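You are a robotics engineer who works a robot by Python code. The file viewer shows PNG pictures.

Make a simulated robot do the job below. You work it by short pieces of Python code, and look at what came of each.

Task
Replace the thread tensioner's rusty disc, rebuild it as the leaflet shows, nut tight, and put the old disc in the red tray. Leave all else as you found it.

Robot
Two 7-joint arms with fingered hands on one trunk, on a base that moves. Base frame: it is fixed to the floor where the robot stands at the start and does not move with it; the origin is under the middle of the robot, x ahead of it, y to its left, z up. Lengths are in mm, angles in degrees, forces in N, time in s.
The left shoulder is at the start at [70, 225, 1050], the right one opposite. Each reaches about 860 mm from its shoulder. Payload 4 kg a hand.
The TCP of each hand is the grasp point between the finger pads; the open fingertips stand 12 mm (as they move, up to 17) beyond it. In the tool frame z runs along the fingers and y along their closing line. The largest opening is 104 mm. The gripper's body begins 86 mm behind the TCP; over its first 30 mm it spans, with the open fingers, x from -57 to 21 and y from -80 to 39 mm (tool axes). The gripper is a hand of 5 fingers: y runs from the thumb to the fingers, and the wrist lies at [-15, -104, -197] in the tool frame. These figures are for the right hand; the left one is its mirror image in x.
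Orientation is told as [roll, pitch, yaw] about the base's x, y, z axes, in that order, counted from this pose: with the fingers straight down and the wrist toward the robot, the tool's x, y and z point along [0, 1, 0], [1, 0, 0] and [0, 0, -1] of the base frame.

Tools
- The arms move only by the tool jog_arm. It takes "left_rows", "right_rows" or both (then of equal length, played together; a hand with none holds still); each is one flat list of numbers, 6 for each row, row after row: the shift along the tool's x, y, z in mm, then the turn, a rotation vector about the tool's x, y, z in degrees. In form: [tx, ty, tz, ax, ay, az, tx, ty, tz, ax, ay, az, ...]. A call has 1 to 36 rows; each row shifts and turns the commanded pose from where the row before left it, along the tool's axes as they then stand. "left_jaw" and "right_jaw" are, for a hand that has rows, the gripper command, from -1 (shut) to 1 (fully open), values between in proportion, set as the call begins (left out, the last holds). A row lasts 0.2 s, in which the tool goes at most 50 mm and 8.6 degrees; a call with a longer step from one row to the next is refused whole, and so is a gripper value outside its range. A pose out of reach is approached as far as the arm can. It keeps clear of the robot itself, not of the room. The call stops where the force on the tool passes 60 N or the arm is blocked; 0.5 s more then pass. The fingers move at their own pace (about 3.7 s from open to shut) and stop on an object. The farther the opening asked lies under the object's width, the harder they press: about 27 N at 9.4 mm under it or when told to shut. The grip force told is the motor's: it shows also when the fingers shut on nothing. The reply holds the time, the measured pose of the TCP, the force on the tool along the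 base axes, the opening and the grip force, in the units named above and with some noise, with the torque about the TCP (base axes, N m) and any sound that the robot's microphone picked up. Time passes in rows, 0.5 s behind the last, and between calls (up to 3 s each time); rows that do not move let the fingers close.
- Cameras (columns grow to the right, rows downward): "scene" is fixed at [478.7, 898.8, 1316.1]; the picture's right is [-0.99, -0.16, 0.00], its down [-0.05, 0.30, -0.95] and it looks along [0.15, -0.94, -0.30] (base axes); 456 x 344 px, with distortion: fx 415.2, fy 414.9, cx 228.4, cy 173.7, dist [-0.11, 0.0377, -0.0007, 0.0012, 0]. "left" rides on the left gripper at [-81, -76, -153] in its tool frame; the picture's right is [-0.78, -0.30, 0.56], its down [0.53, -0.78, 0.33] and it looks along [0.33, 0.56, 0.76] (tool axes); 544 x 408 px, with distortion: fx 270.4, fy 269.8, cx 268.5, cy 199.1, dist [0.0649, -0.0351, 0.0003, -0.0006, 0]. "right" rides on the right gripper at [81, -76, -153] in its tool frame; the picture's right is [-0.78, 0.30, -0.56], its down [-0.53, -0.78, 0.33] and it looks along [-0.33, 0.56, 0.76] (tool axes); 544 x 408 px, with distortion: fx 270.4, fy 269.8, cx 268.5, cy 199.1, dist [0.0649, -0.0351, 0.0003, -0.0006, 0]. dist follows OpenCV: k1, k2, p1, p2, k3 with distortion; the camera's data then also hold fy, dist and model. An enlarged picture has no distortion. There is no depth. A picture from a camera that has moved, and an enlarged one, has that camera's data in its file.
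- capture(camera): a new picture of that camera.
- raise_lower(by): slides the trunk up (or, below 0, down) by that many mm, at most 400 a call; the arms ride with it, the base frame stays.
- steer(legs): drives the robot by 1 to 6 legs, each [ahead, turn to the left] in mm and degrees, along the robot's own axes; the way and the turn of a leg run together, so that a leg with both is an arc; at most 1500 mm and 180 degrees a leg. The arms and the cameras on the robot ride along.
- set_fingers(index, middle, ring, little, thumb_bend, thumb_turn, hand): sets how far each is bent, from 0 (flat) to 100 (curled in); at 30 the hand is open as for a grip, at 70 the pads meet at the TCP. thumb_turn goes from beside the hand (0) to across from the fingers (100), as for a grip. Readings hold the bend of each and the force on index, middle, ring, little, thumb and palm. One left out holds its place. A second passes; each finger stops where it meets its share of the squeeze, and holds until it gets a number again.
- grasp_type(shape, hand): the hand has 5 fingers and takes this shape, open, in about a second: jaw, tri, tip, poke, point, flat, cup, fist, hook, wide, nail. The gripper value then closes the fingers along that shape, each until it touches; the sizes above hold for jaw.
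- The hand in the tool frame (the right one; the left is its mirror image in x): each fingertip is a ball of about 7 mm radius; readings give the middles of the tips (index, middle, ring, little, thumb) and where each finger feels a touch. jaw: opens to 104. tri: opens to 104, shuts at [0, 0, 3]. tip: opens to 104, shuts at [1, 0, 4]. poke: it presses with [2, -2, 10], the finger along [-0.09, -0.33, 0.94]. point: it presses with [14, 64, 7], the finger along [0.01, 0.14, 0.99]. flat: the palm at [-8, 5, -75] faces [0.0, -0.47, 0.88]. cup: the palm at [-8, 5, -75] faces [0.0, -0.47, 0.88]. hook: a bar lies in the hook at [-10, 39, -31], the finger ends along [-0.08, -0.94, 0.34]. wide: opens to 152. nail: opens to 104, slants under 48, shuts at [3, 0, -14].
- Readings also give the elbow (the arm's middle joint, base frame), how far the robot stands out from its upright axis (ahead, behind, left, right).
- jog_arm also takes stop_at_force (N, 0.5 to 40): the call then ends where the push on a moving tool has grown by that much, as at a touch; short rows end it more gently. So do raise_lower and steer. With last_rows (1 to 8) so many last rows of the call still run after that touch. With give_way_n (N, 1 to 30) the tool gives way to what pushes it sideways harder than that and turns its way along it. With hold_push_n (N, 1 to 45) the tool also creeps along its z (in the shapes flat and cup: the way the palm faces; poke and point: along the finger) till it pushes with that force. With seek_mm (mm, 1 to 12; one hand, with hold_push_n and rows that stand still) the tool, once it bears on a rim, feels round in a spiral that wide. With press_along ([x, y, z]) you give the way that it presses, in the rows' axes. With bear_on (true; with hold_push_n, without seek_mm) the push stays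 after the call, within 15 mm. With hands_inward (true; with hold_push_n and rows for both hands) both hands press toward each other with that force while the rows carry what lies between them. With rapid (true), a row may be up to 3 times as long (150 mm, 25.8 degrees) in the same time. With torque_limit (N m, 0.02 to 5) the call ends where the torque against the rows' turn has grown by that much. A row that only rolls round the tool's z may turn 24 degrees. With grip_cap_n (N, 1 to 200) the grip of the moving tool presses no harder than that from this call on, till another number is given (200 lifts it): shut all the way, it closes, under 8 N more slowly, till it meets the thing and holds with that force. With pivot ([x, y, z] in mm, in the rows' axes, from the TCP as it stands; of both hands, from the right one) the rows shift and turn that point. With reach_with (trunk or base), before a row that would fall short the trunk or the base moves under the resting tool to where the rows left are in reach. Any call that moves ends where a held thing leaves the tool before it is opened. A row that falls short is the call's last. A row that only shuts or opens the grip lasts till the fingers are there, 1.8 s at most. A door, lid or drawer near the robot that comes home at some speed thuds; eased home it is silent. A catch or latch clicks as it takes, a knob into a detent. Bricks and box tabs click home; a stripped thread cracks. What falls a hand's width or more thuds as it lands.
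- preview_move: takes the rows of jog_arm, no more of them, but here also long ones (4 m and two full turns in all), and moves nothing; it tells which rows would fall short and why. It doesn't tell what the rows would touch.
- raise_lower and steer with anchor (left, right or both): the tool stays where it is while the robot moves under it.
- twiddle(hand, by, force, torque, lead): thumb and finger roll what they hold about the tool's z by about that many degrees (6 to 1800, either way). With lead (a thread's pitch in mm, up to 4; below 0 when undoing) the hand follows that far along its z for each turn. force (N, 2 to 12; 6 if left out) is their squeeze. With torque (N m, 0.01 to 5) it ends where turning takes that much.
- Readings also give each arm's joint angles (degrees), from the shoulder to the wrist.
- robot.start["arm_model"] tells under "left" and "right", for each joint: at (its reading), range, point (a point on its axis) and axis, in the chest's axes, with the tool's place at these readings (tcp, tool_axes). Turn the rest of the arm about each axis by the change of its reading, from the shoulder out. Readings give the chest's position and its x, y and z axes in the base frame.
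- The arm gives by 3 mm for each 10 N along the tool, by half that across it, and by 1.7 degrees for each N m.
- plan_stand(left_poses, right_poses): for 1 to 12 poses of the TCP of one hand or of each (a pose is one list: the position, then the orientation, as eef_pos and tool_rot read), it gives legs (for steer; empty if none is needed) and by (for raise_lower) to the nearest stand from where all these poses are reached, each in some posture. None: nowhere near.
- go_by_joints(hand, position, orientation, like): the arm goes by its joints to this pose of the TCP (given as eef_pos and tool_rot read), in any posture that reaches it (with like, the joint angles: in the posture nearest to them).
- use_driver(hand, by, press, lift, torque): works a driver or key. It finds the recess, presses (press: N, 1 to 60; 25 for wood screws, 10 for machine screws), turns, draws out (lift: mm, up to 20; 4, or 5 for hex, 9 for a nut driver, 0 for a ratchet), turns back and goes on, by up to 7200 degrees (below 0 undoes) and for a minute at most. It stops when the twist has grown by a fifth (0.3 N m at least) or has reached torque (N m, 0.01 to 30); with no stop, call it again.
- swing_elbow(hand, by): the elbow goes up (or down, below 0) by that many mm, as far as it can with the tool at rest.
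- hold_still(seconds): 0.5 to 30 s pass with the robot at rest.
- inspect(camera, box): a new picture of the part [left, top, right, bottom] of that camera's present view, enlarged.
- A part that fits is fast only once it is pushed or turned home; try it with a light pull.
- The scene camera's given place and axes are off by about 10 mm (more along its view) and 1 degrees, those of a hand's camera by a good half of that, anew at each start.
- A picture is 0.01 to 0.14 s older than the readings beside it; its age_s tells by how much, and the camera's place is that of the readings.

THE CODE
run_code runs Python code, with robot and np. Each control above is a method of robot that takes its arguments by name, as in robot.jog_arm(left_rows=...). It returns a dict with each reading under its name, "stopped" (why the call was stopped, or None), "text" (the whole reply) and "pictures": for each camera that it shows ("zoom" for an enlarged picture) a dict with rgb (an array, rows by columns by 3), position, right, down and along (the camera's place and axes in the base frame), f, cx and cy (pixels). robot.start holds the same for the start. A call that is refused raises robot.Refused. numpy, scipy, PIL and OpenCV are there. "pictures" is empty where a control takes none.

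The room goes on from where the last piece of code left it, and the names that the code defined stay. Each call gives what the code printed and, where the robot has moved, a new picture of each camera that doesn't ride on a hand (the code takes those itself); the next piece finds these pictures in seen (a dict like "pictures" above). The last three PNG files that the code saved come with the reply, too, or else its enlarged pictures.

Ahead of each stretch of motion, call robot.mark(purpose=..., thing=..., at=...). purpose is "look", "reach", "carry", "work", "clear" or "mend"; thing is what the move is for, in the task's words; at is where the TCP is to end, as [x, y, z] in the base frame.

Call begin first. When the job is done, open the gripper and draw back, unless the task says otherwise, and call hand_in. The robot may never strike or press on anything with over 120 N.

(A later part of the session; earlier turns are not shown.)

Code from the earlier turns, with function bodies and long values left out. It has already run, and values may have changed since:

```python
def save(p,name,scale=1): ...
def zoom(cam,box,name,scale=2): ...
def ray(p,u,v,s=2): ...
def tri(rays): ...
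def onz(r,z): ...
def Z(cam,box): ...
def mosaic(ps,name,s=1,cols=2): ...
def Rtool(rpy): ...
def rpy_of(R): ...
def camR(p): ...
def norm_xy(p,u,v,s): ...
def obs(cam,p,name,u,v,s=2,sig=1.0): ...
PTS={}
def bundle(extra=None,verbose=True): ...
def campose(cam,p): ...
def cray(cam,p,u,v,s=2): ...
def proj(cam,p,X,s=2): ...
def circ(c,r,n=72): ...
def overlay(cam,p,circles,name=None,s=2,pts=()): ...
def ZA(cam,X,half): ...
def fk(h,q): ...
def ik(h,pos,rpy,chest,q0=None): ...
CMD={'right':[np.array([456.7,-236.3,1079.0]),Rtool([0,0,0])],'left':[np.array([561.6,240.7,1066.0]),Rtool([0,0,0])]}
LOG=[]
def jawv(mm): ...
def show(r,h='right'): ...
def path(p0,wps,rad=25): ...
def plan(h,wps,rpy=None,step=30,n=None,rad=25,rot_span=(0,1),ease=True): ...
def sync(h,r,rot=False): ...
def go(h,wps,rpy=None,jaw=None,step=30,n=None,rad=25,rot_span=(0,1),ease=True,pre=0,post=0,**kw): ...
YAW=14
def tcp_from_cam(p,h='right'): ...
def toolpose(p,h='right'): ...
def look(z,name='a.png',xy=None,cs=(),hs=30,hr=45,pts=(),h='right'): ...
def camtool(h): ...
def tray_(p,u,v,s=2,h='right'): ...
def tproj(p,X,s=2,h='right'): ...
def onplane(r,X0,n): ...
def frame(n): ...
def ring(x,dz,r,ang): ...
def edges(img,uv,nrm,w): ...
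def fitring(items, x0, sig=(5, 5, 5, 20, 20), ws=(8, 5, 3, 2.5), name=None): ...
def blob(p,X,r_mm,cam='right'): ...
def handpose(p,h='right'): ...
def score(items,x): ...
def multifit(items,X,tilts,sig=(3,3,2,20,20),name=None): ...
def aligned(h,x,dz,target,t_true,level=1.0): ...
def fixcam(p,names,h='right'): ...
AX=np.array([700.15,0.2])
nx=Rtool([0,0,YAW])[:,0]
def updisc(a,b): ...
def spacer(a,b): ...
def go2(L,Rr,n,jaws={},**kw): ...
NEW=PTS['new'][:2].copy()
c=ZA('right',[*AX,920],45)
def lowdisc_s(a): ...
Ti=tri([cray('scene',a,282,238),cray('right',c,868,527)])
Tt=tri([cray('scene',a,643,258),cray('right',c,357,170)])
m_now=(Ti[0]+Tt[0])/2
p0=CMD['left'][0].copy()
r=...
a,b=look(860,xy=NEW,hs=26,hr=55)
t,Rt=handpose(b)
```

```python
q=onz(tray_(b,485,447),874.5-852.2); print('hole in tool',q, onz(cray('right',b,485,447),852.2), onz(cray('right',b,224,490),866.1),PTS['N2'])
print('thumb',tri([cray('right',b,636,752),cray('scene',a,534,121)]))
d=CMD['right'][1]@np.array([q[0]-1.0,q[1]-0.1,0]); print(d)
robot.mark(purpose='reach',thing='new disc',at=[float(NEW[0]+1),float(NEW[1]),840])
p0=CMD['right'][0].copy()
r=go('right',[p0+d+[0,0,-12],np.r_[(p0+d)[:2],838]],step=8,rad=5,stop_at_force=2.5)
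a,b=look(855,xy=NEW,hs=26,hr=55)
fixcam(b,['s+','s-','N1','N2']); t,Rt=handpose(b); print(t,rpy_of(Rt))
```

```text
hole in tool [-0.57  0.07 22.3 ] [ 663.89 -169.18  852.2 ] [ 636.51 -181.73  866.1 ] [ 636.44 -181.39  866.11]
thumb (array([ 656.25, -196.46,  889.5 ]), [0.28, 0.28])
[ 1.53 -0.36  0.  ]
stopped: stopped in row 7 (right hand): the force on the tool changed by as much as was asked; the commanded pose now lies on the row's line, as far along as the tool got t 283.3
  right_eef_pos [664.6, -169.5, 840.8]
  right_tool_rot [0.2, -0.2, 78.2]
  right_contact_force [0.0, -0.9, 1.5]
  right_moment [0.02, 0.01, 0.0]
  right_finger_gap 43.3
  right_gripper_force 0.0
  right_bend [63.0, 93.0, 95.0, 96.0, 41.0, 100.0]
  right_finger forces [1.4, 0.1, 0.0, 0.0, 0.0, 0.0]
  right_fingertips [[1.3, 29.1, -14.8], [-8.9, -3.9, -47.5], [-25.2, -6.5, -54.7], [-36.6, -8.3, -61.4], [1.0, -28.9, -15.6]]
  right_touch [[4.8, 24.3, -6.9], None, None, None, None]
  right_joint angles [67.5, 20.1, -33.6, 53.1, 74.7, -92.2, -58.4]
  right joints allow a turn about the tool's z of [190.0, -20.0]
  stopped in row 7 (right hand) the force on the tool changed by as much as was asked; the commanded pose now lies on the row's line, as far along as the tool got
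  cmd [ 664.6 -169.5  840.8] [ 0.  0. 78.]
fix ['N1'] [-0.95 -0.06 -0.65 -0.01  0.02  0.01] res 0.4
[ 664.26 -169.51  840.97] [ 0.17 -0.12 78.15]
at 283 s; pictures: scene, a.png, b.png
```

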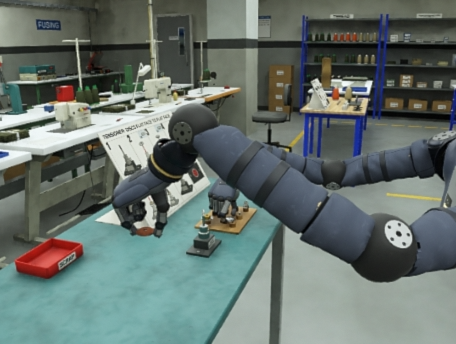

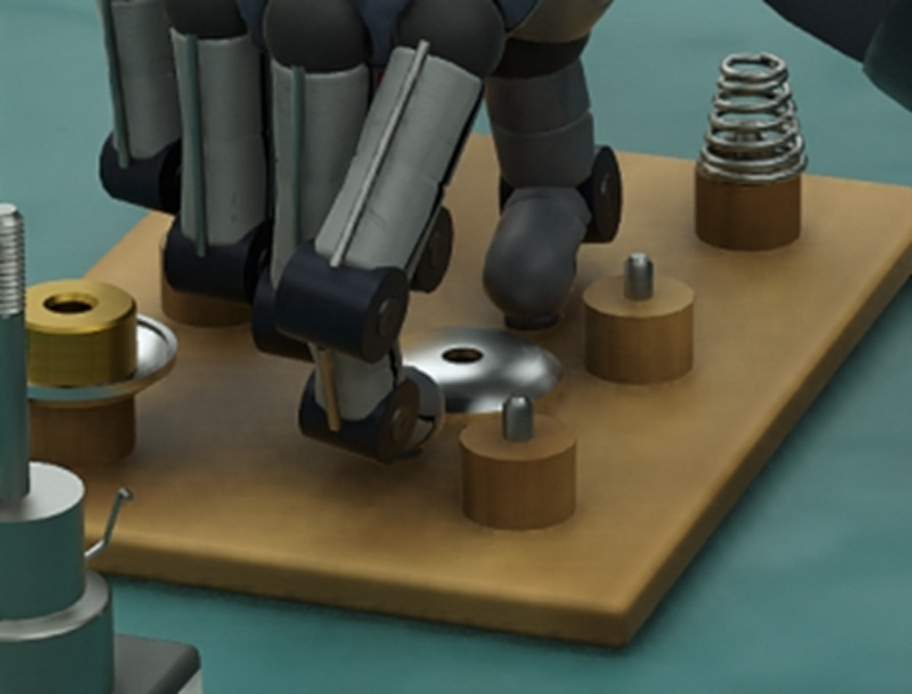

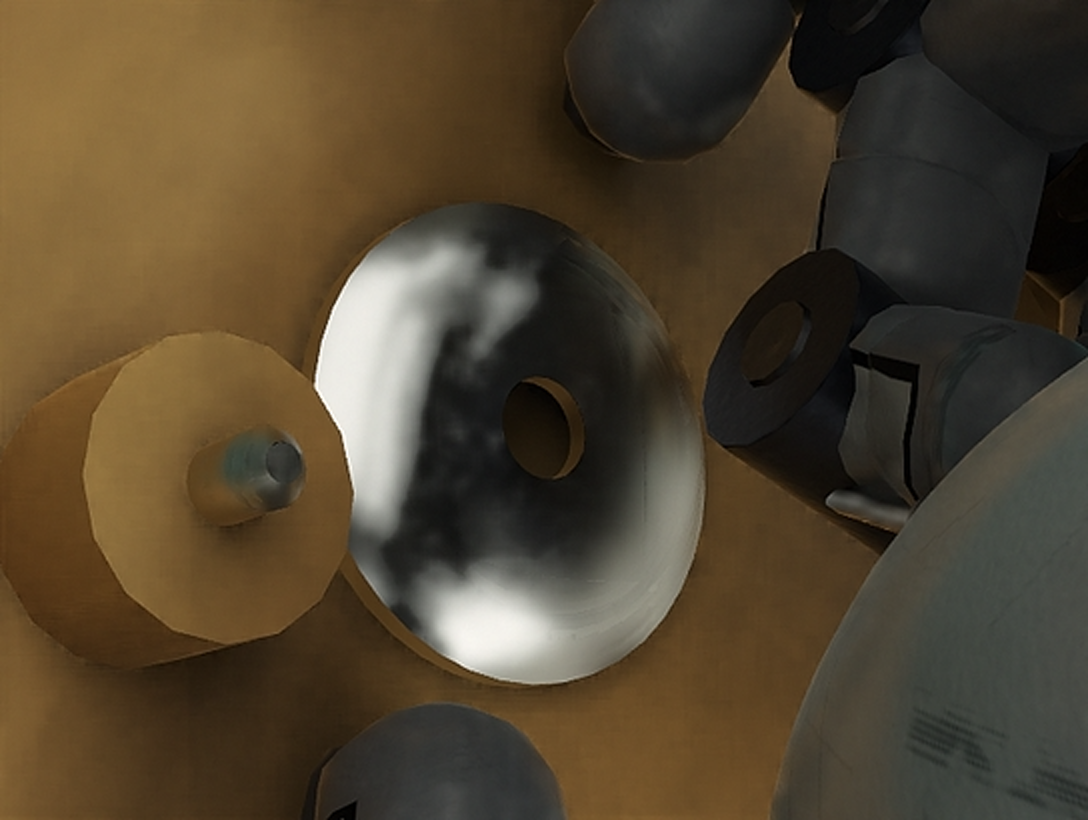

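```python
r=robot.jog_arm(right_rows=[0.]*6*2,hold_push_n=3); show(r)
r=robot.jog_arm(right_rows=[0.]*6*4,right_jaw=-1,grip_cap_n=5,hold_push_n=3); show(r)
a,b=look(855,xy=NEW,hs=22,hr=50)
fixcam(b,['s+','s-','N1','N2']); t,Rt=handpose(b); print(t,rpy_of(Rt))
```

```text
stopped: None t 284.2
  right_eef_pos [663.6, -169.1, 842.5]
  right_tool_rot [0.2, -0.3, 78.1]
  right_contact_force [-0.3, 0.6, 2.5]
  right_mean force [0.37, -0.07, 2.4]
  right_moment [0.06, -0.02, 0.01]
  right_finger_gap 42.6
  right_gripper_force 0.2
  right_bend [62.0, 93.0, 95.0, 96.0, 41.0, 100.0]
  right_finger forces [3.1, 0.2, 0.0, 0.0, 0.0, 0.1]
  right_fingertips [[0.5, 28.9, -12.6], [-8.9, -3.9, -47.5], [-25.2, -6.5, -54.7], [-36.6, -8.3, -61.4], [1.0, -28.9, -15.6]]
  right_touch [[4.7, 25.1, -5.7], None, None, None, None]
  right_joint angles [67.4, 20.2, -33.5, 53.3, 74.8, -92.2, -58.5]
  right joints allow a turn about the tool's z of [190.0, -20.0]
  cmd [ 664.6 -169.5  840.8] [ 0.  0. 78.]
stopped: None t 286.5
  right_eef_pos [664.0, -169.4, 842.3]
  right_tool_rot [0.2, -0.1, 78.0]
  right_contact_force [0.5, -0.8, 3.0]
  right_mean force [0.22, -1.0, 4.05]
  right_moment [0.01, 0.02, 0.03]
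  right_finger_gap 26.5
  right_gripper_force 4.6
  right_bend [72.0, 99.0, 100.0, 100.0, 47.0, 100.0]
  right_finger forces [7.2, 0.1, 0.0, 0.0, 7.1, 0.0]
  right_fingertips [[3.4, 17.0, -13.4], [-8.3, -3.9, -55.2], [-25.2, -5.9, -63.1], [-36.4, -7.2, -69.4], [2.6, -25.9, -14.6]]
  right_touch [[1.8, 11.4, -7.0], None, None, None, [1.4, -20.3, -7.1]]
  right_joint angles [67.5, 20.2, -33.6, 53.3, 74.7, -92.2, -58.4]
  right joints allow a turn about the tool's z of [190.0, -20.0]
  cmd [ 664.6 -169.5  840.8] [ 0.  0. 78.]
fix ['N1'] [-0.74 -0.22 -0.65 -0.01  0.01  0.01] res 0.3
[ 664.12 -170.25  840.83] [ 0.2  -0.19 78.16]
at 287 s; pictures: scene, a.png, b.png
```

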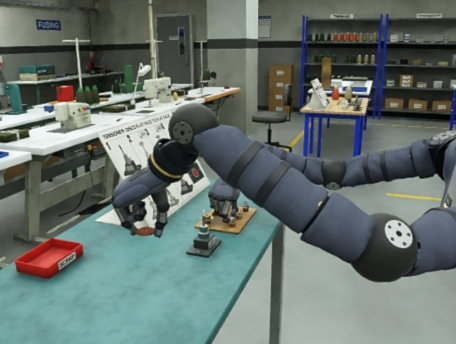

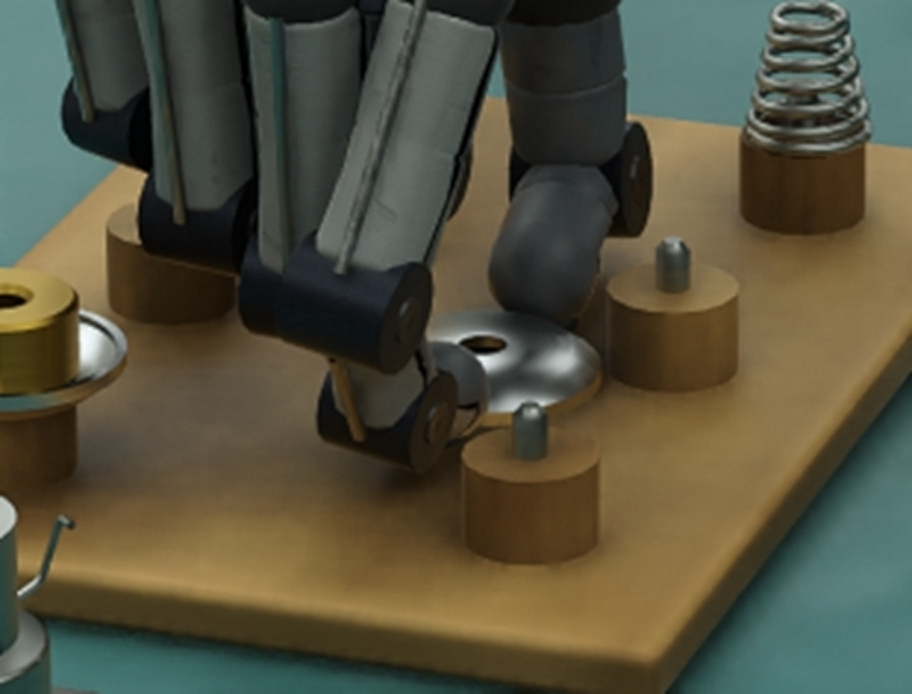

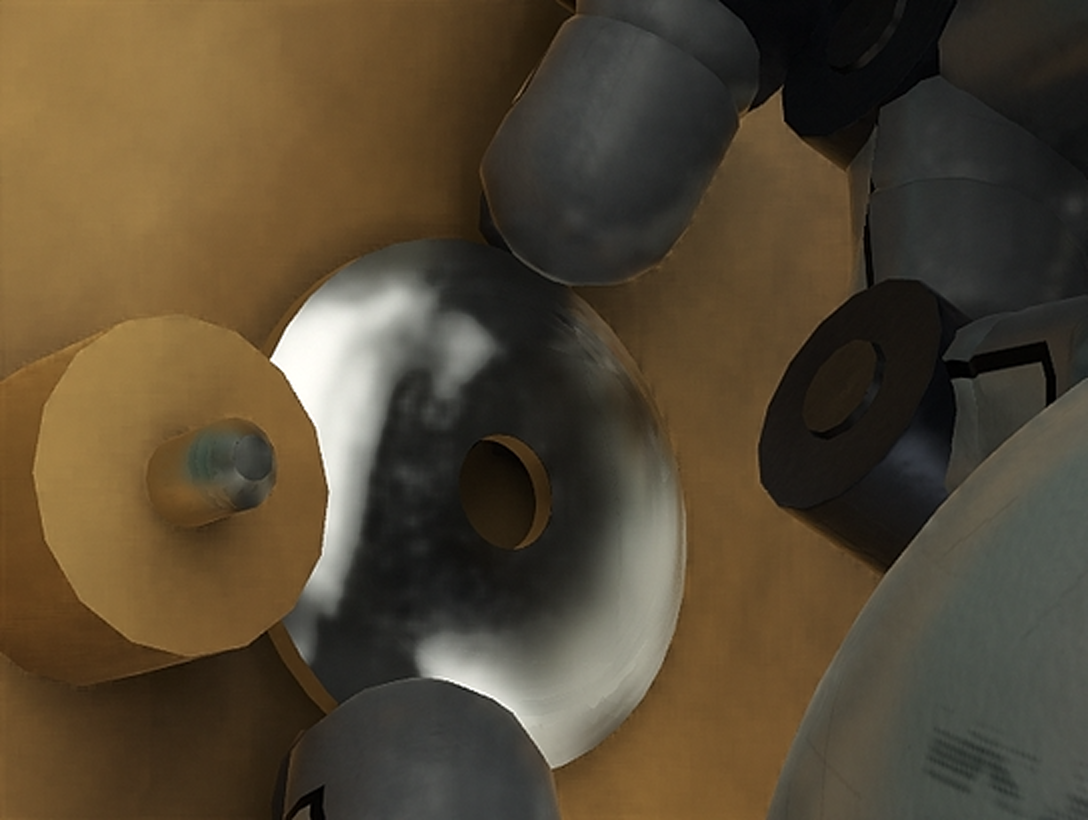

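```python
CMD['right'][0]=np.array([664.4,-169.5,840.0]); p0=CMD['right'][0].copy()
robot.mark(purpose='carry',thing='new disc',at=[*AX,893])
r=go('right',[p0+[1.8,0.8,6],p0+[2.5,1.2,24]],n=4,ease=False,rad=2)
a,b=look(878,xy=NEW,hs=22,hr=50)
fixcam(b,['s+','s-','N1','N2']); t,Rt=handpose(b); print(t,rpy_of(Rt))
```

```text
stopped: None t 287.8
  right_eef_pos [665.9, -166.6, 866.1]
  right_tool_rot [0.2, -0.1, 78.1]
  right_contact_force [-1.3, -0.1, 1.2]
  right_moment [0.0, -0.02, 0.02]
  right_finger_gap 27.4
  right_gripper_force 3.4
  right_bend [72.0, 97.0, 100.0, 100.0, 45.0, 100.0]
  right_finger forces [3.0, 0.0, 0.0, 0.0, 3.0, 0.0]
  right_fingertips [[2.4, 15.9, -14.5], [-8.9, -2.8, -53.4], [-25.2, -5.0, -62.0], [-37.1, -6.3, -69.0], [1.6, -27.2, -14.6]]
  right_touch [[-1.3, 11.5, -8.2], None, None, None, [-0.1, -20.9, -7.1]]
  right_joint angles [70.1, 19.7, -33.3, 52.4, 74.8, -94.0, -57.4]
  right joints allow a turn about the tool's z of [130.0, -20.0]
  cmd [ 666.9 -168.3  864. ] [ 0.  0. 78.]
fix ['N1'] [-0.83 -0.14 -0.53 -0.01  0.02  0.01] res 0.4
[ 665.39 -169.27  865.8 ] [ 0.21 -0.1  78.12]
at 288 s; pictures: scene, a.png, b.png
```

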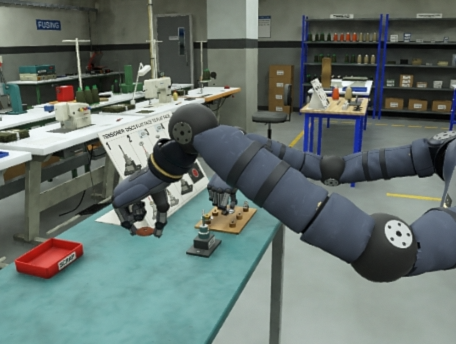

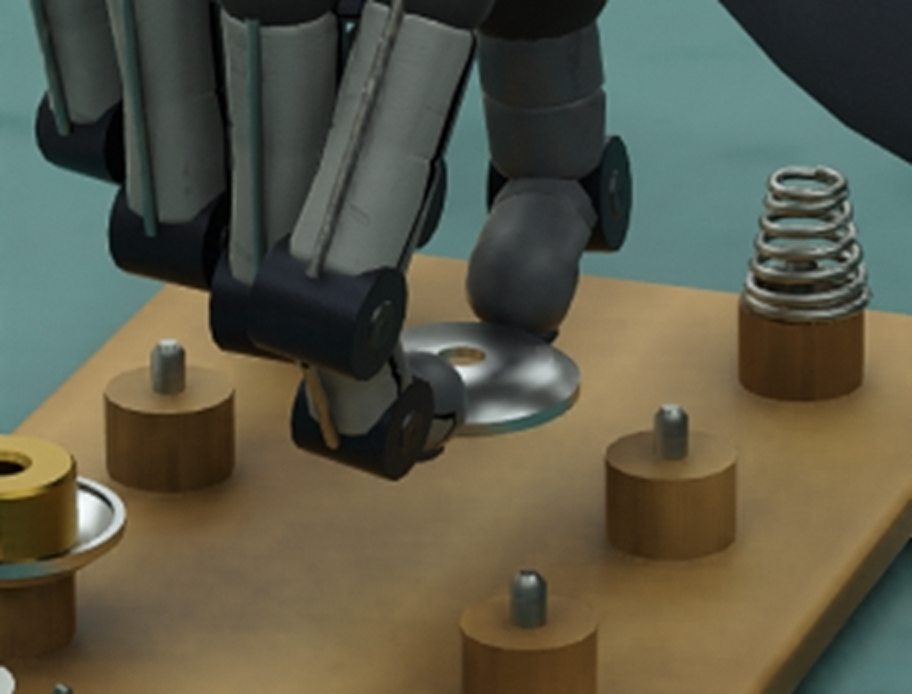

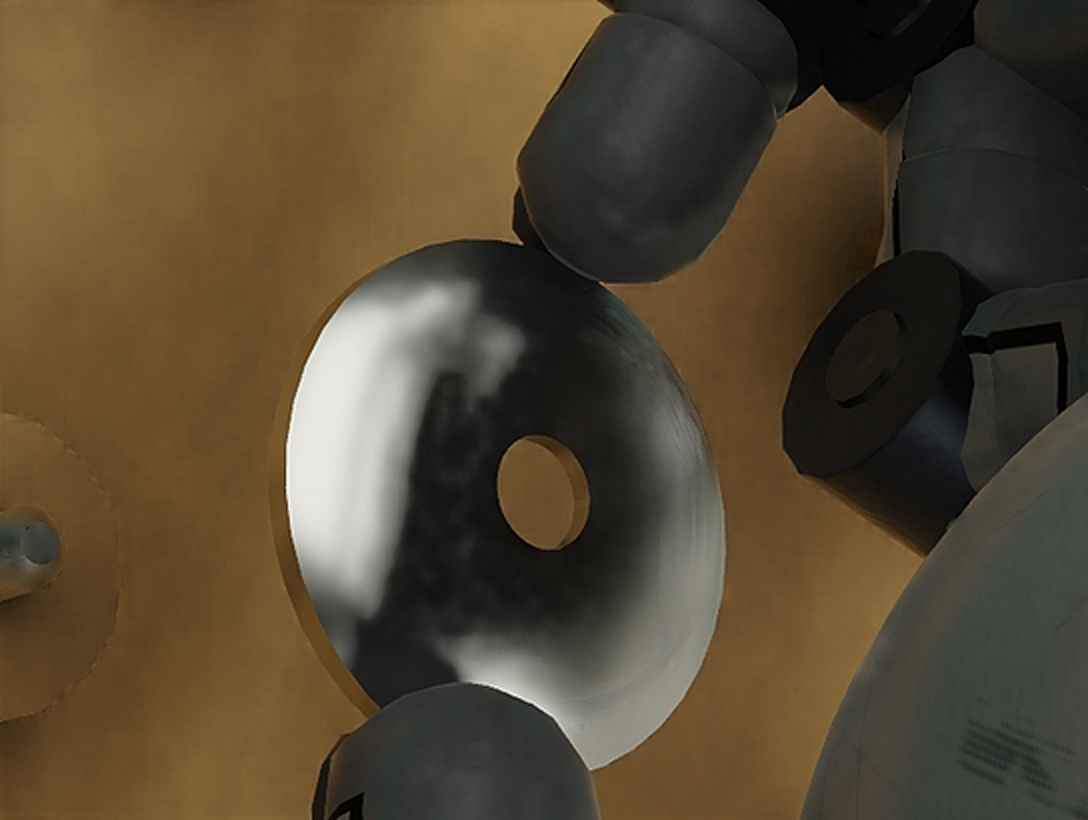

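```python
def lowdisc(a,b,sa=(-70,70)): return [('right',b,0,3.55,(0,355)),('right',b,-3,16.5,(-85,25)),('right',b,-5,16.5,(-50,25)),('right',b,-3,16.5,(110,190)),('scene',a,0,3.55,(0,355)),('scene',a,-5,16.5,sa)]
X=tri([cray('right',b,543,492),cray('scene',a,461,355)]); print(X)
x=multifit(lowdisc(a,b,(10,80)),X[0],[(0,0),(3,0),(-3,0),(0,3),(0,-3)]); print(x)
qN=Rt.T@(x[:3]-t); print('in tool',qN)
CMD['right'][0]=t.copy(); p0=t.copy()
NR=[5,0,YAW]; tgt=np.array([*AX,953])-Rtool(NR)@qN
r=go('right',[p0+[0,10,80],tgt+[0,0,22],tgt],NR,step=26,rad=[60,14],rot_span=(.1,.85))
a,b=look(948,hs=24,hr=50)
fixcam(b,['s+','s-','N1','F2']); t,Rt=handpose(b); print(t,rpy_of(Rt),t+Rt@qN)
```

```text
(array([ 664.64, -173.12,  875.74]), [0.1, 0.1])
   5.83 0.25 [ 664.8  -173.07  875.58   -1.63    0.2 ]
   5.83 0.26 [ 664.8  -173.07  875.57   -1.65    0.19]
   5.82 0.25 [ 664.8  -173.07  875.57   -1.62    0.16]
[ 664.8  -173.07  875.57   -1.63    0.15]
in tool [-0.17 -3.83 -9.78]
stopped: stopped in row 7 (left hand): the held thing left the tool; the commanded pose is now the measured one t 289.5
  right_eef_pos [671.2, -142.0, 934.2]
  right_tool_rot [1.3, -0.7, 60.0]
  right_contact_force [0.0, 1.1, 0.1]
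  right_moment [-0.01, -0.01, -0.04]
  right_finger_gap 27.4
  right_gripper_force 3.7
  right_bend [72.0, 97.0, 100.0, 100.0, 45.0, 100.0]
  right_finger forces [3.0, 0.0, 0.1, 0.1, 3.1, 0.1]
  right_fingertips [[2.4, 15.9, -14.5], [-8.9, -2.8, -53.4], [-25.2, -5.0, -62.0], [-37.1, -6.3, -69.0], [1.6, -27.2, -14.6]]
  right_touch [[-1.4, 11.3, -7.7], None, None, None, [-0.8, -21.1, -7.5]]
  right_joint angles [73.1, 19.3, -32.5, 61.8, 68.8, -92.1, -32.0]
  right joints allow a turn about the tool's z of [160.0, -30.0]
  heard thud
  stopped in row 7 (left hand) the held thing left the tool; the commanded pose is now the measured one
  cmd [ 671.2 -142.   934.2] [ 5.  0. 14.]
fix ['s-', 'N1'] [-0.82  0.57  1.38  0.05 -0.01  0.02] res 2.5
[ 670.72 -142.31  934.37] [ 1.26 -0.99 60.21] [ 669.07 -145.97  944.07]
at 290 s; pictures: scene, a.png, b.png
```

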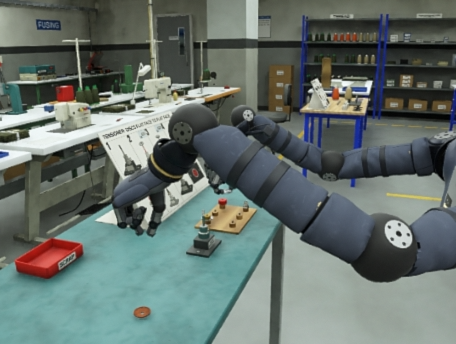

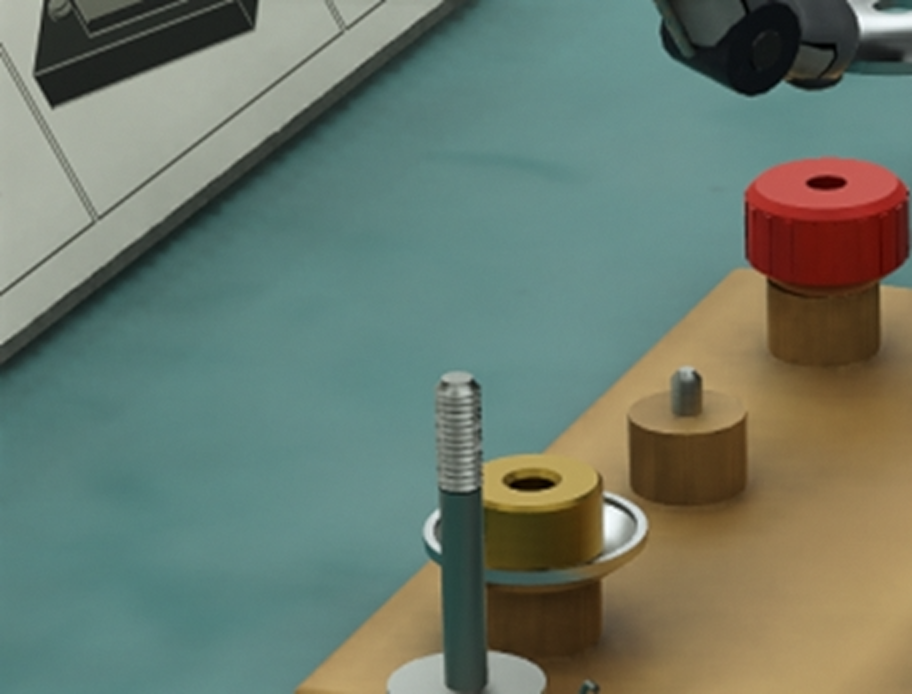

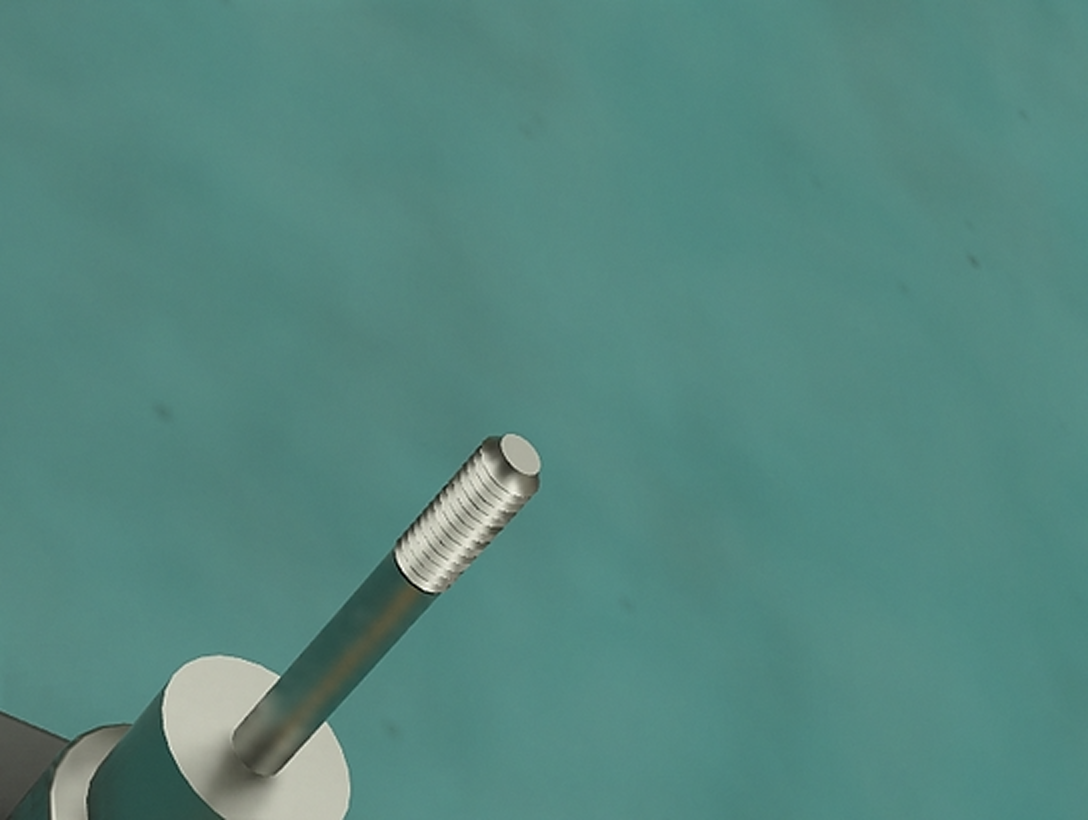

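```python
last=None
for q in LOG[-12:]:
    if q['time_s']==last: continue
    last=q['time_s']; print(q['time_s'],q['left_finger_gap'],q['left_gripper_force'],q['left_finger forces'],q['left_bend'],q['left_fingertips'][0],q['left_fingertips'][4],q.get('left_touch'))
print(r['text'])
cl=robot.capture(camera='left')['pictures']['left']; save(cl,'a.png',2)
so=Z('scene',[118,295,166,331]); save(so,'b.png',2)
save(Z('scene',[105,180,185,245]),'c.png',2)
```

```text
266.6 103.9 0.1 [0.0, 0.0, 0.1, 0.0, 0.0, 0.0] [30.0, 30.0, 30.0, 30.0, 30.0, 97.0] [-5.5, 58.3, 3.0] [-0.1, -58.9, 0.9] None
271.2 44.0 0.1 [0.0, 0.0, 0.0, 0.0, 0.0, 0.0] [53.0, 93.0, 95.0, 96.0, 54.0, 100.0] [-0.9, 29.0, 4.0] [0.2, -30.5, 2.9] None
272.4 39.6 0.0 [0.0, 0.0, 0.1, 0.0, 0.1, 0.1] [54.0, 93.0, 95.0, 96.0, 55.0, 100.0] [-0.8, 27.1, 2.9] [-0.3, -28.1, 2.9] None
274.1 27.8 5.2 [5.2, 0.0, 0.0, 0.1, 5.7, 0.1] [59.0, 98.0, 100.0, 100.0, 59.0, 100.0] [0.0, 20.6, 3.7] [0.1, -21.7, 3.3] [[-0.1, 16.1, 3.4], None, None, None, [-0.3, -16.8, 3.0]]
280.8 27.8 5.3 [5.2, 0.1, 0.1, 0.1, 5.3, 0.0] [59.0, 100.0, 100.0, 100.0, 59.0, 100.0] [0.0, 20.6, 3.7] [0.1, -21.7, 3.3] [[-0.5, 15.4, 4.0], None, None, None, [0.1, -16.8, 3.1]]
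283.3 27.8 5.4 [5.2, 0.0, 0.0, 0.0, 5.1, 0.0] [59.0, 100.0, 100.0, 100.0, 59.0, 100.0] [0.0, 20.6, 3.7] [0.1, -21.7, 3.3] [[0.2, 16.3, 3.2], None, None, None, [-0.2, -16.3, 2.6]]
284.2 27.8 4.8 [5.1, 0.1, 0.0, 0.0, 5.0, 0.1] [59.0, 100.0, 100.0, 100.0, 59.0, 100.0] [0.0, 20.6, 3.7] [0.1, -21.7, 3.3] [[-0.6, 16.2, 3.7], None, None, None, [-0.6, -16.6, 2.7]]
286.5 27.4 5.2 [5.1, 0.0, 0.0, 0.1, 5.3, 0.0] [59.0, 100.0, 100.0, 100.0, 60.0, 100.0] [0.0, 20.6, 3.7] [0.1, -21.7, 3.3] [[0.4, 16.9, 4.0], None, None, None, [0.3, -15.9, 3.5]]
287.8 27.3 5.2 [5.1, 0.1, 0.0, 0.0, 5.1, 0.0] [59.0, 100.0, 100.0, 100.0, 60.0, 100.0] [0.0, 20.6, 3.7] [0.1, -21.7, 3.3] [[0.2, 16.0, 4.1], None, None, None, [0.5, -15.9, 3.0]]
289.5 17.4 0.0 [0.0, 0.0, 0.0, 0.1, 0.0, 0.0] [62.0, 95.0, 96.0, 97.0, 64.0, 100.0] [-0.4, 17.0, 4.5] [0.1, -15.2, 3.9] None
time_s: 289.5
left_eef_pos: [735.1, 290.9, 1020.9]
left_tool_rot: [-10.0, -0.4, 0.2]
left_contact_force: [0.6, -0.9, -0.4]
left_moment: [0.0, 0.02, 0.01]
left_finger_gap: 17.4
left_gripper_force: 0.0
left_shape: tip
left_bend: [62.0, 95.0, 96.0, 97.0, 64.0, 100.0]
left_finger forces: [0.0, 0.0, 0.0, 0.1, 0.0, 0.0]
left_fingertips: [[-0.4, 17.0, 4.5], [7.4, -3.2, -50.3], [25.9, -6.7, -56.9], [36.1, -9.5, -63.1], [0.1, -15.2, 3.9]]
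left_joint angles: [89.4, 30.9, -48.7, 51.9, 61.3, -82.2, 16.3]
left_elbow: [358.3, 381.6, 1062.1]
right_eef_pos: [671.2, -142.0, 934.2]
right_tool_rot: [1.3, -0.7, 60.0]
right_contact_force: [0.0, 1.1, 0.1]
right_moment: [-0.01, -0.01, -0.04]
right_finger_gap: 27.4
right_gripper_force: 3.7
right_shape: nail
right_bend: [72.0, 97.0, 100.0, 100.0, 45.0, 100.0]
right_finger forces: [3.0, 0.0, 0.1, 0.1, 3.1, 0.1]
right_fingertips: [[2.4, 15.9, -14.5], [-8.9, -2.8, -53.4], [-25.2, -5.0, -62.0], [-37.1, -6.3, -69.0], [1.6, -27.2, -14.6]]
right_touch: [[-1.4, 11.3, -7.7], -, -, -, [-0.8, -21.1, -7.5]]
right_joint angles: [73.1, 19.3, -32.5, 61.8, 68.8, -92.1, -32.0]
right_elbow: [376.6, -326.0, 973.2]
right joints allow a turn about the tool's z of: [160.0, -30.0]
trunk travel left (down, up): [-546.0, 394.0]
robot x, y, heading: [-0.7, 1.3, -0.4]
stands out: [778.0, 270.0, 459.0, 399.0]
chest position: [0.2, -0.3, 1051.7]
chest axes: [[1.0, 0.0, -0.0001], [0.0, 1.0, -0.0003], [0.0001, 0.0003, 1.0]]
heard: thud
stopped in row 7 (left hand): the held thing left the tool; the commanded pose is now the measured one
at 290 s; pictures: a.png, b.png, c.png
```

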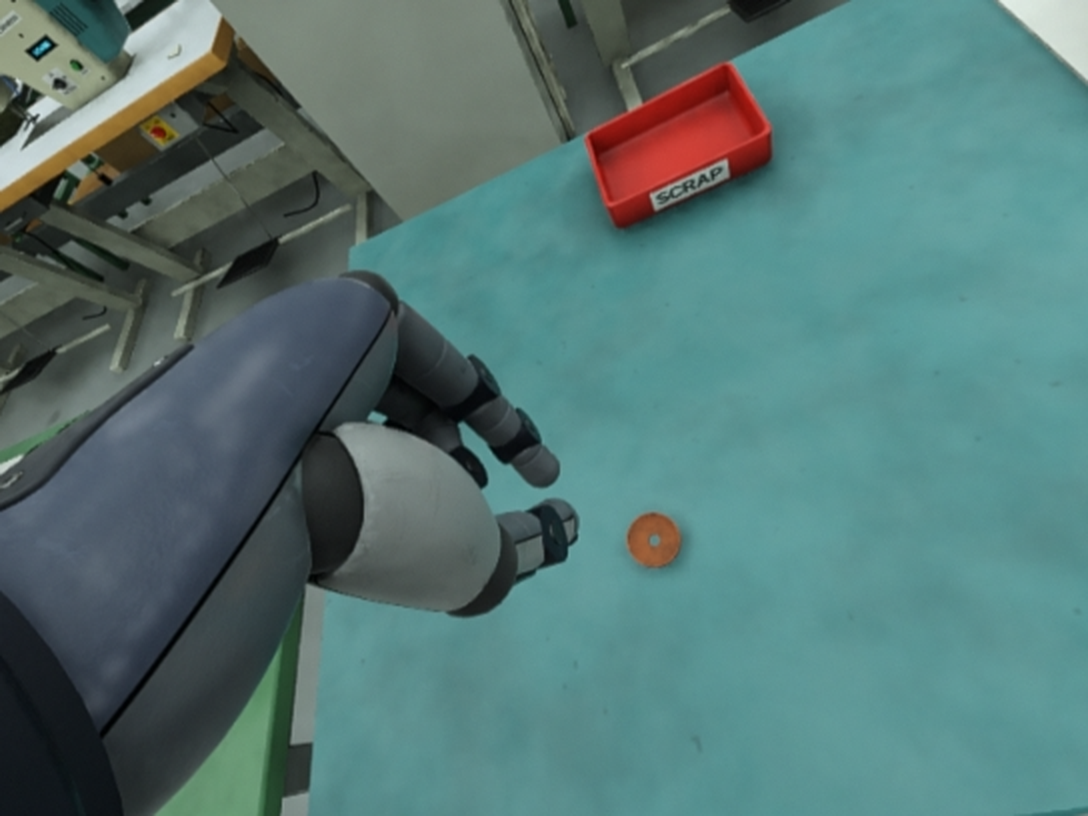

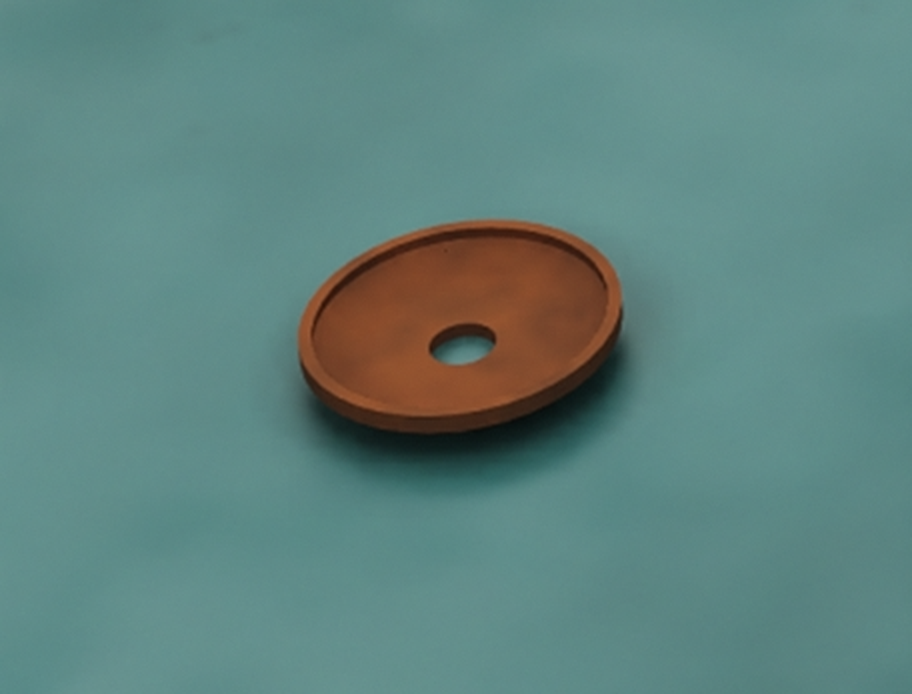

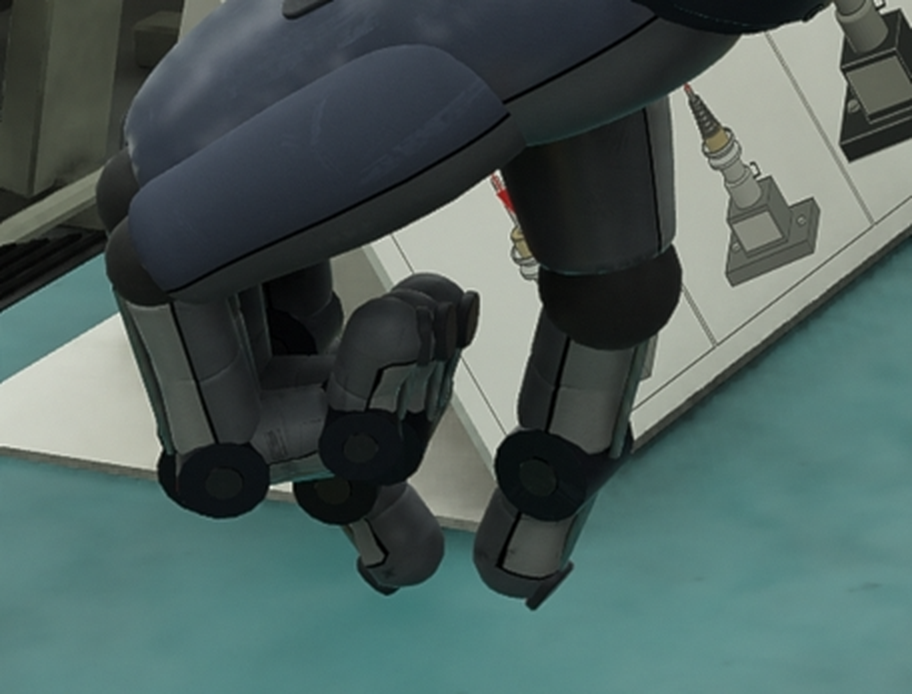

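```python
print('stud in cam',proj('right',b,PTS['stud']),'collar top',tri([cray('right',b,256,750),cray('scene',a,466,685)]))
CMD['right']=[np.array([670.7,-142.2,934.3]),Rtool([1.28,-0.85,60.1])]; p0=CMD['right'][0].copy()
sync('left',r,rot=True)
r=go('right',[p0+[8,45,30],tgt+[0,0,21],tgt],NR,step=26,rad=[30,14],rot_span=(0,.85))
a,b=look(948,hs=24,hr=50)
fixcam(b,['s+','s-','N1','F2']); t,Rt=handpose(b); print(t,rpy_of(Rt),t+Rt@qN)
x=multifit(lowdisc(a,b,(-55,55)),t+Rt@qN,[(0,-5),(3,-5),(-3,-5),(0,-2),(0,-8)],name='c.png'); print(x,Rt.T@(x[:3]-t))
print('stud in cam',proj('right',b,PTS['stud']))
```

```text
stud in cam [[515.2  461.55]] collar top (array([700.21,   0.67, 901.36]), [0.23, 0.23])
stopped: None t 292.6
  right_eef_pos [703.6, 1.0, 944.5]
  right_tool_rot [4.7, -0.1, 14.0]
  right_contact_force [0.3, 0.6, 0.0]
  right_moment [0.01, -0.01, 0.01]
  right_finger_gap 27.4
  right_gripper_force 3.2
  right_bend [72.0, 97.0, 100.0, 100.0, 45.0, 100.0]
  right_finger forces [2.9, 0.0, 0.0, 0.1, 3.0, 0.0]
  right_fingertips [[2.4, 15.9, -14.5], [-8.9, -2.8, -53.4], [-25.2, -5.0, -62.0], [-37.1, -6.3, -69.0], [1.6, -27.2, -14.6]]
  right_touch [[-0.5, 10.9, -8.4], None, None, None, [-0.3, -21.0, -6.7]]
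  right_joint angles [77.1, 2.1, -42.5, 60.5, 37.8, -85.4, 26.1]
  right joints allow a turn about the tool's z of [60.0, -60.0]
  cmd [703.61   2.12 943.28] [ 5.  0. 14.]
fix ['s+', 's-', 'F2'] [ 0.66 -0.48 -0.91  0.01 -0.01  0.  ] res 0.9
[705.12   1.6  942.49] [ 4.68 -0.15 14.01] [701.62  -0.28 952.21]
   5.98 0.26 [701.45  -0.09 952.58   1.19  -2.13]
   5.97 0.28 [701.47  -0.11 952.53   1.14  -2.13]
   5.97 0.28 [701.47  -0.1  952.53   1.18  -2.1 ]
[701.44  -0.09 952.58   1.15  -2.16] [  0.08  -3.95 -10.13]
stud in cam [[513.68 422.44]]
at 293 s; pictures: scene, a.png, b.png, c.png
```

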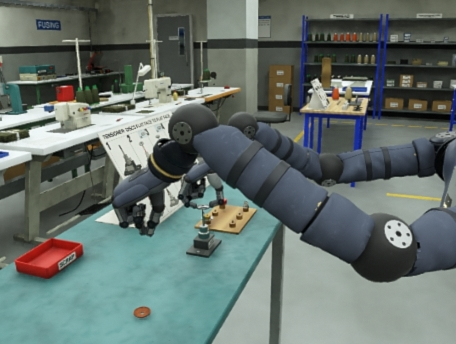

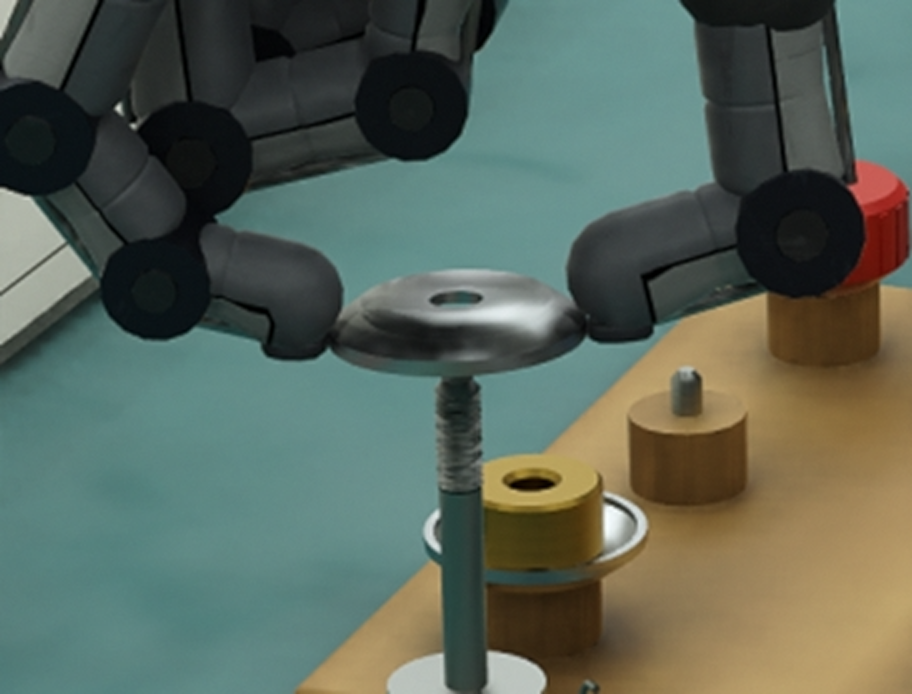

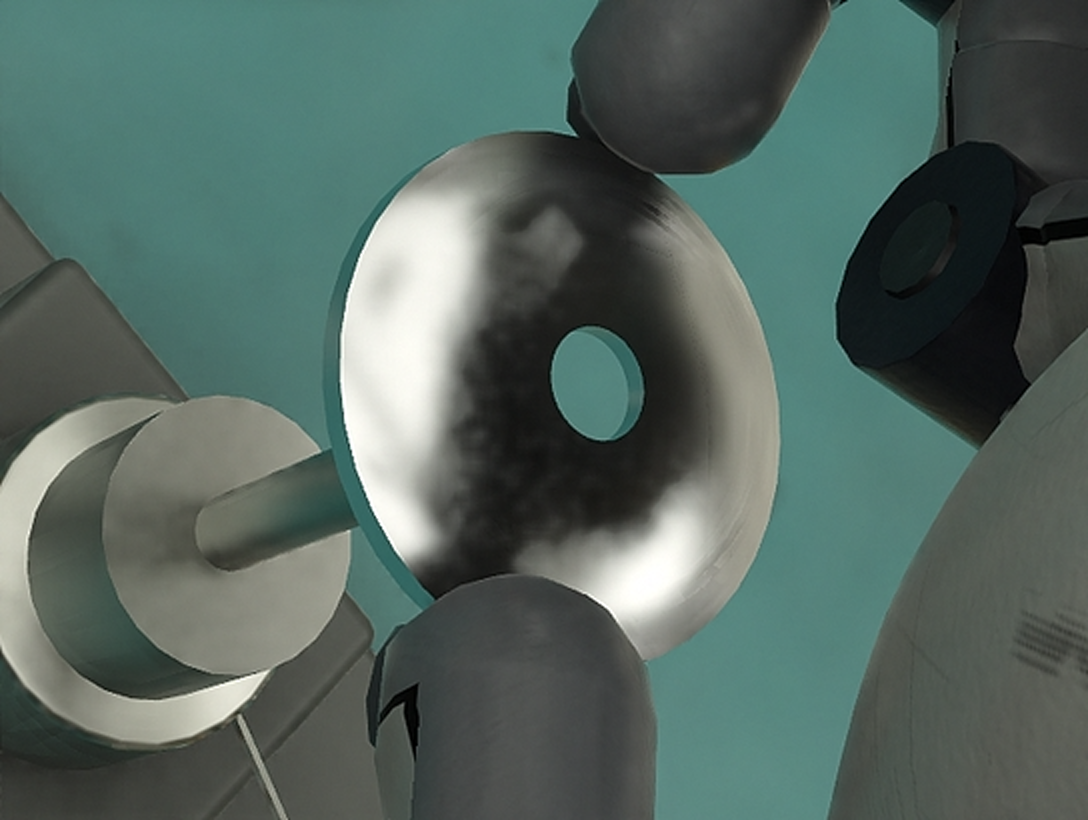

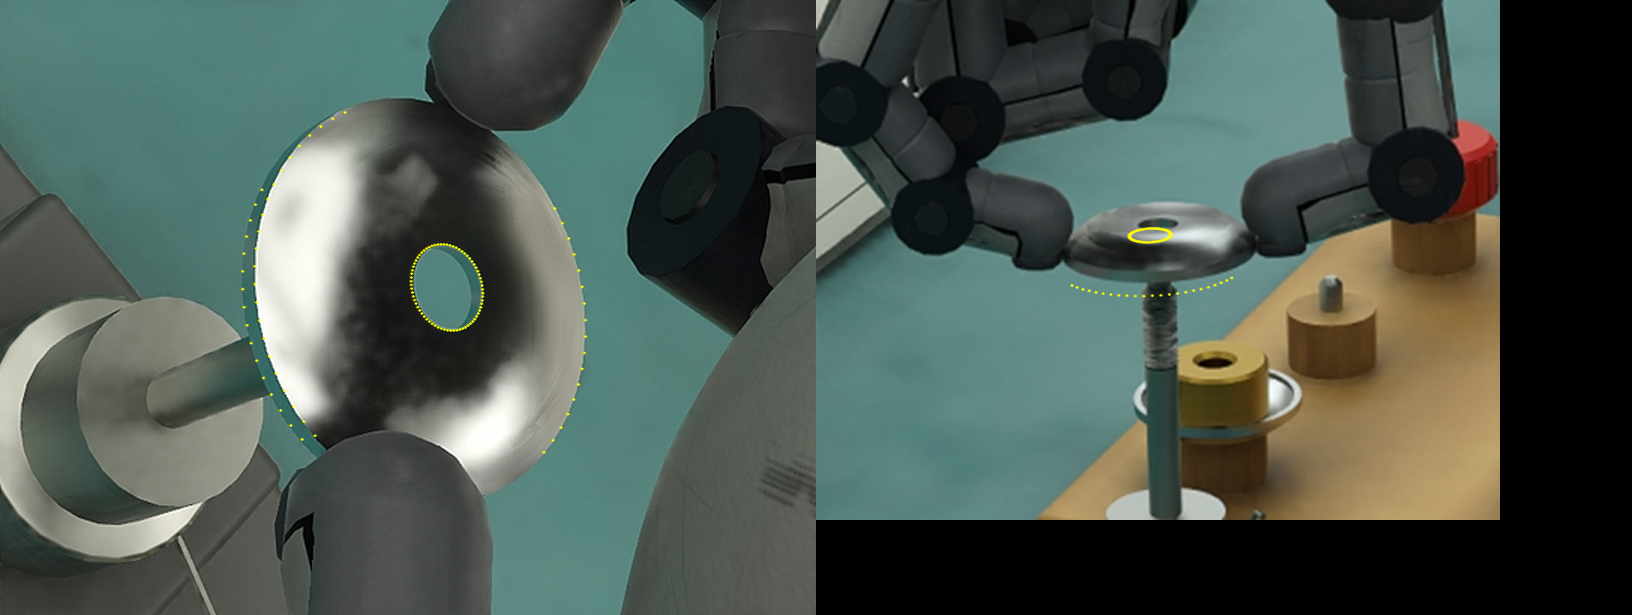

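```python
X,e=tri([cray('right',b,598,383),cray('scene',a,456,298)]); print(X,e)
print('collar',tri([cray('right',b,227.5,535),cray('scene',a,466,686)]))
xc,e=fitring([('right',b,0,10.2,(-150,110)),('scene',a,0,10.2,(95,150)),('scene',a,0,10.2,(210,265))],[700.2,0.3,901.4,0,0],sig=(2,2,2,.3,.3),ws=(5,3,2)); print(xc,e)
x,e=fitring(lowdisc(a,b,(-55,55)),[*X,1,-2],sig=(2,2,2,10,10),ws=(4,3,2),name='c.png'); print(x,e,Rt.T@(x[:3]-t))
print('stud top',onplane(cray('scene',a,457.5,378),[*AX,0],nx))
```

```text
[699.87   0.73 955.16] [0.13, 0.13]
collar (array([700.22,   0.05, 900.81]), [0.05, 0.05])
[700.14   0.34 901.54  -0.06  -0.06] 0.24
[700.09   0.66 954.98   1.54  -3.82] 0.25 [  1.33  -5.08 -12.44]
stud top [700.02   0.17 943.86]
at 293 s; pictures: c.png
```

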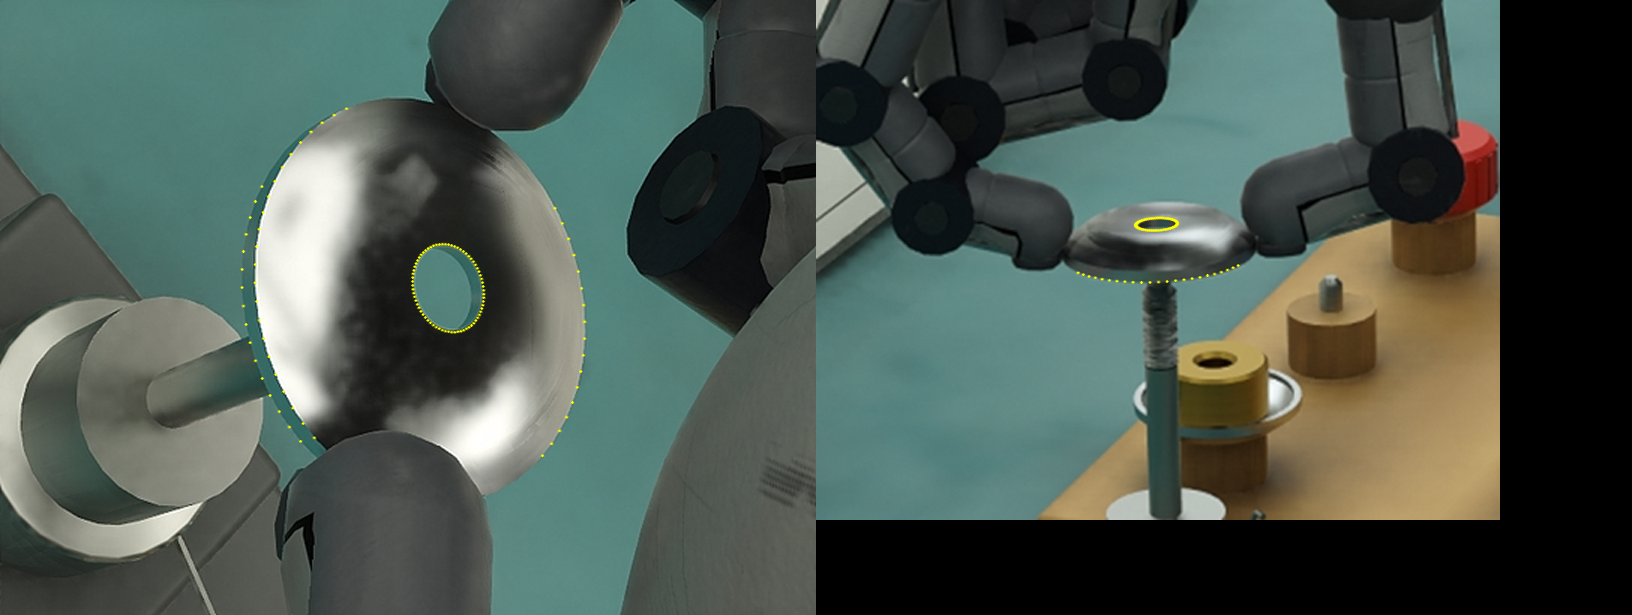

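```python
AX=np.array([700.1,0.25]); p0=CMD['right'][0].copy()
r=go('right',[p0+[0.2,-0.4,-4],p0+[0.2,-0.4,-16]],n=6,rad=1,stop_at_force=1.5)
a,b=look(940,hs=24,hr=50)
```

```text
stopped: None t 294.1
  right_eef_pos [703.2, 1.1, 927.6]
  right_tool_rot [4.7, -0.1, 14.0]
  right_contact_force [-0.4, -0.1, -1.1]
  right_moment [-0.01, -0.03, -0.02]
  right_finger_gap 27.5
  right_gripper_force 3.1
  right_bend [72.0, 97.0, 100.0, 100.0, 45.0, 100.0]
  right_finger forces [3.2, 0.0, 0.0, 0.0, 3.2, 0.1]
  right_fingertips [[2.4, 15.9, -14.5], [-8.9, -2.8, -53.4], [-25.2, -5.0, -62.0], [-37.1, -6.3, -69.0], [1.6, -27.2, -14.6]]
  right_touch [[-0.6, 11.8, -8.4], None, None, None, [-0.4, -21.2, -6.5]]
  right_joint angles [75.1, 2.5, -42.9, 61.5, 37.2, -84.3, 26.3]
  right joints allow a turn about the tool's z of [60.0, -60.0]
  cmd [703.81   1.72 927.28] [ 5.  0. 14.]
at 294 s; pictures: scene, a.png, b.png
```

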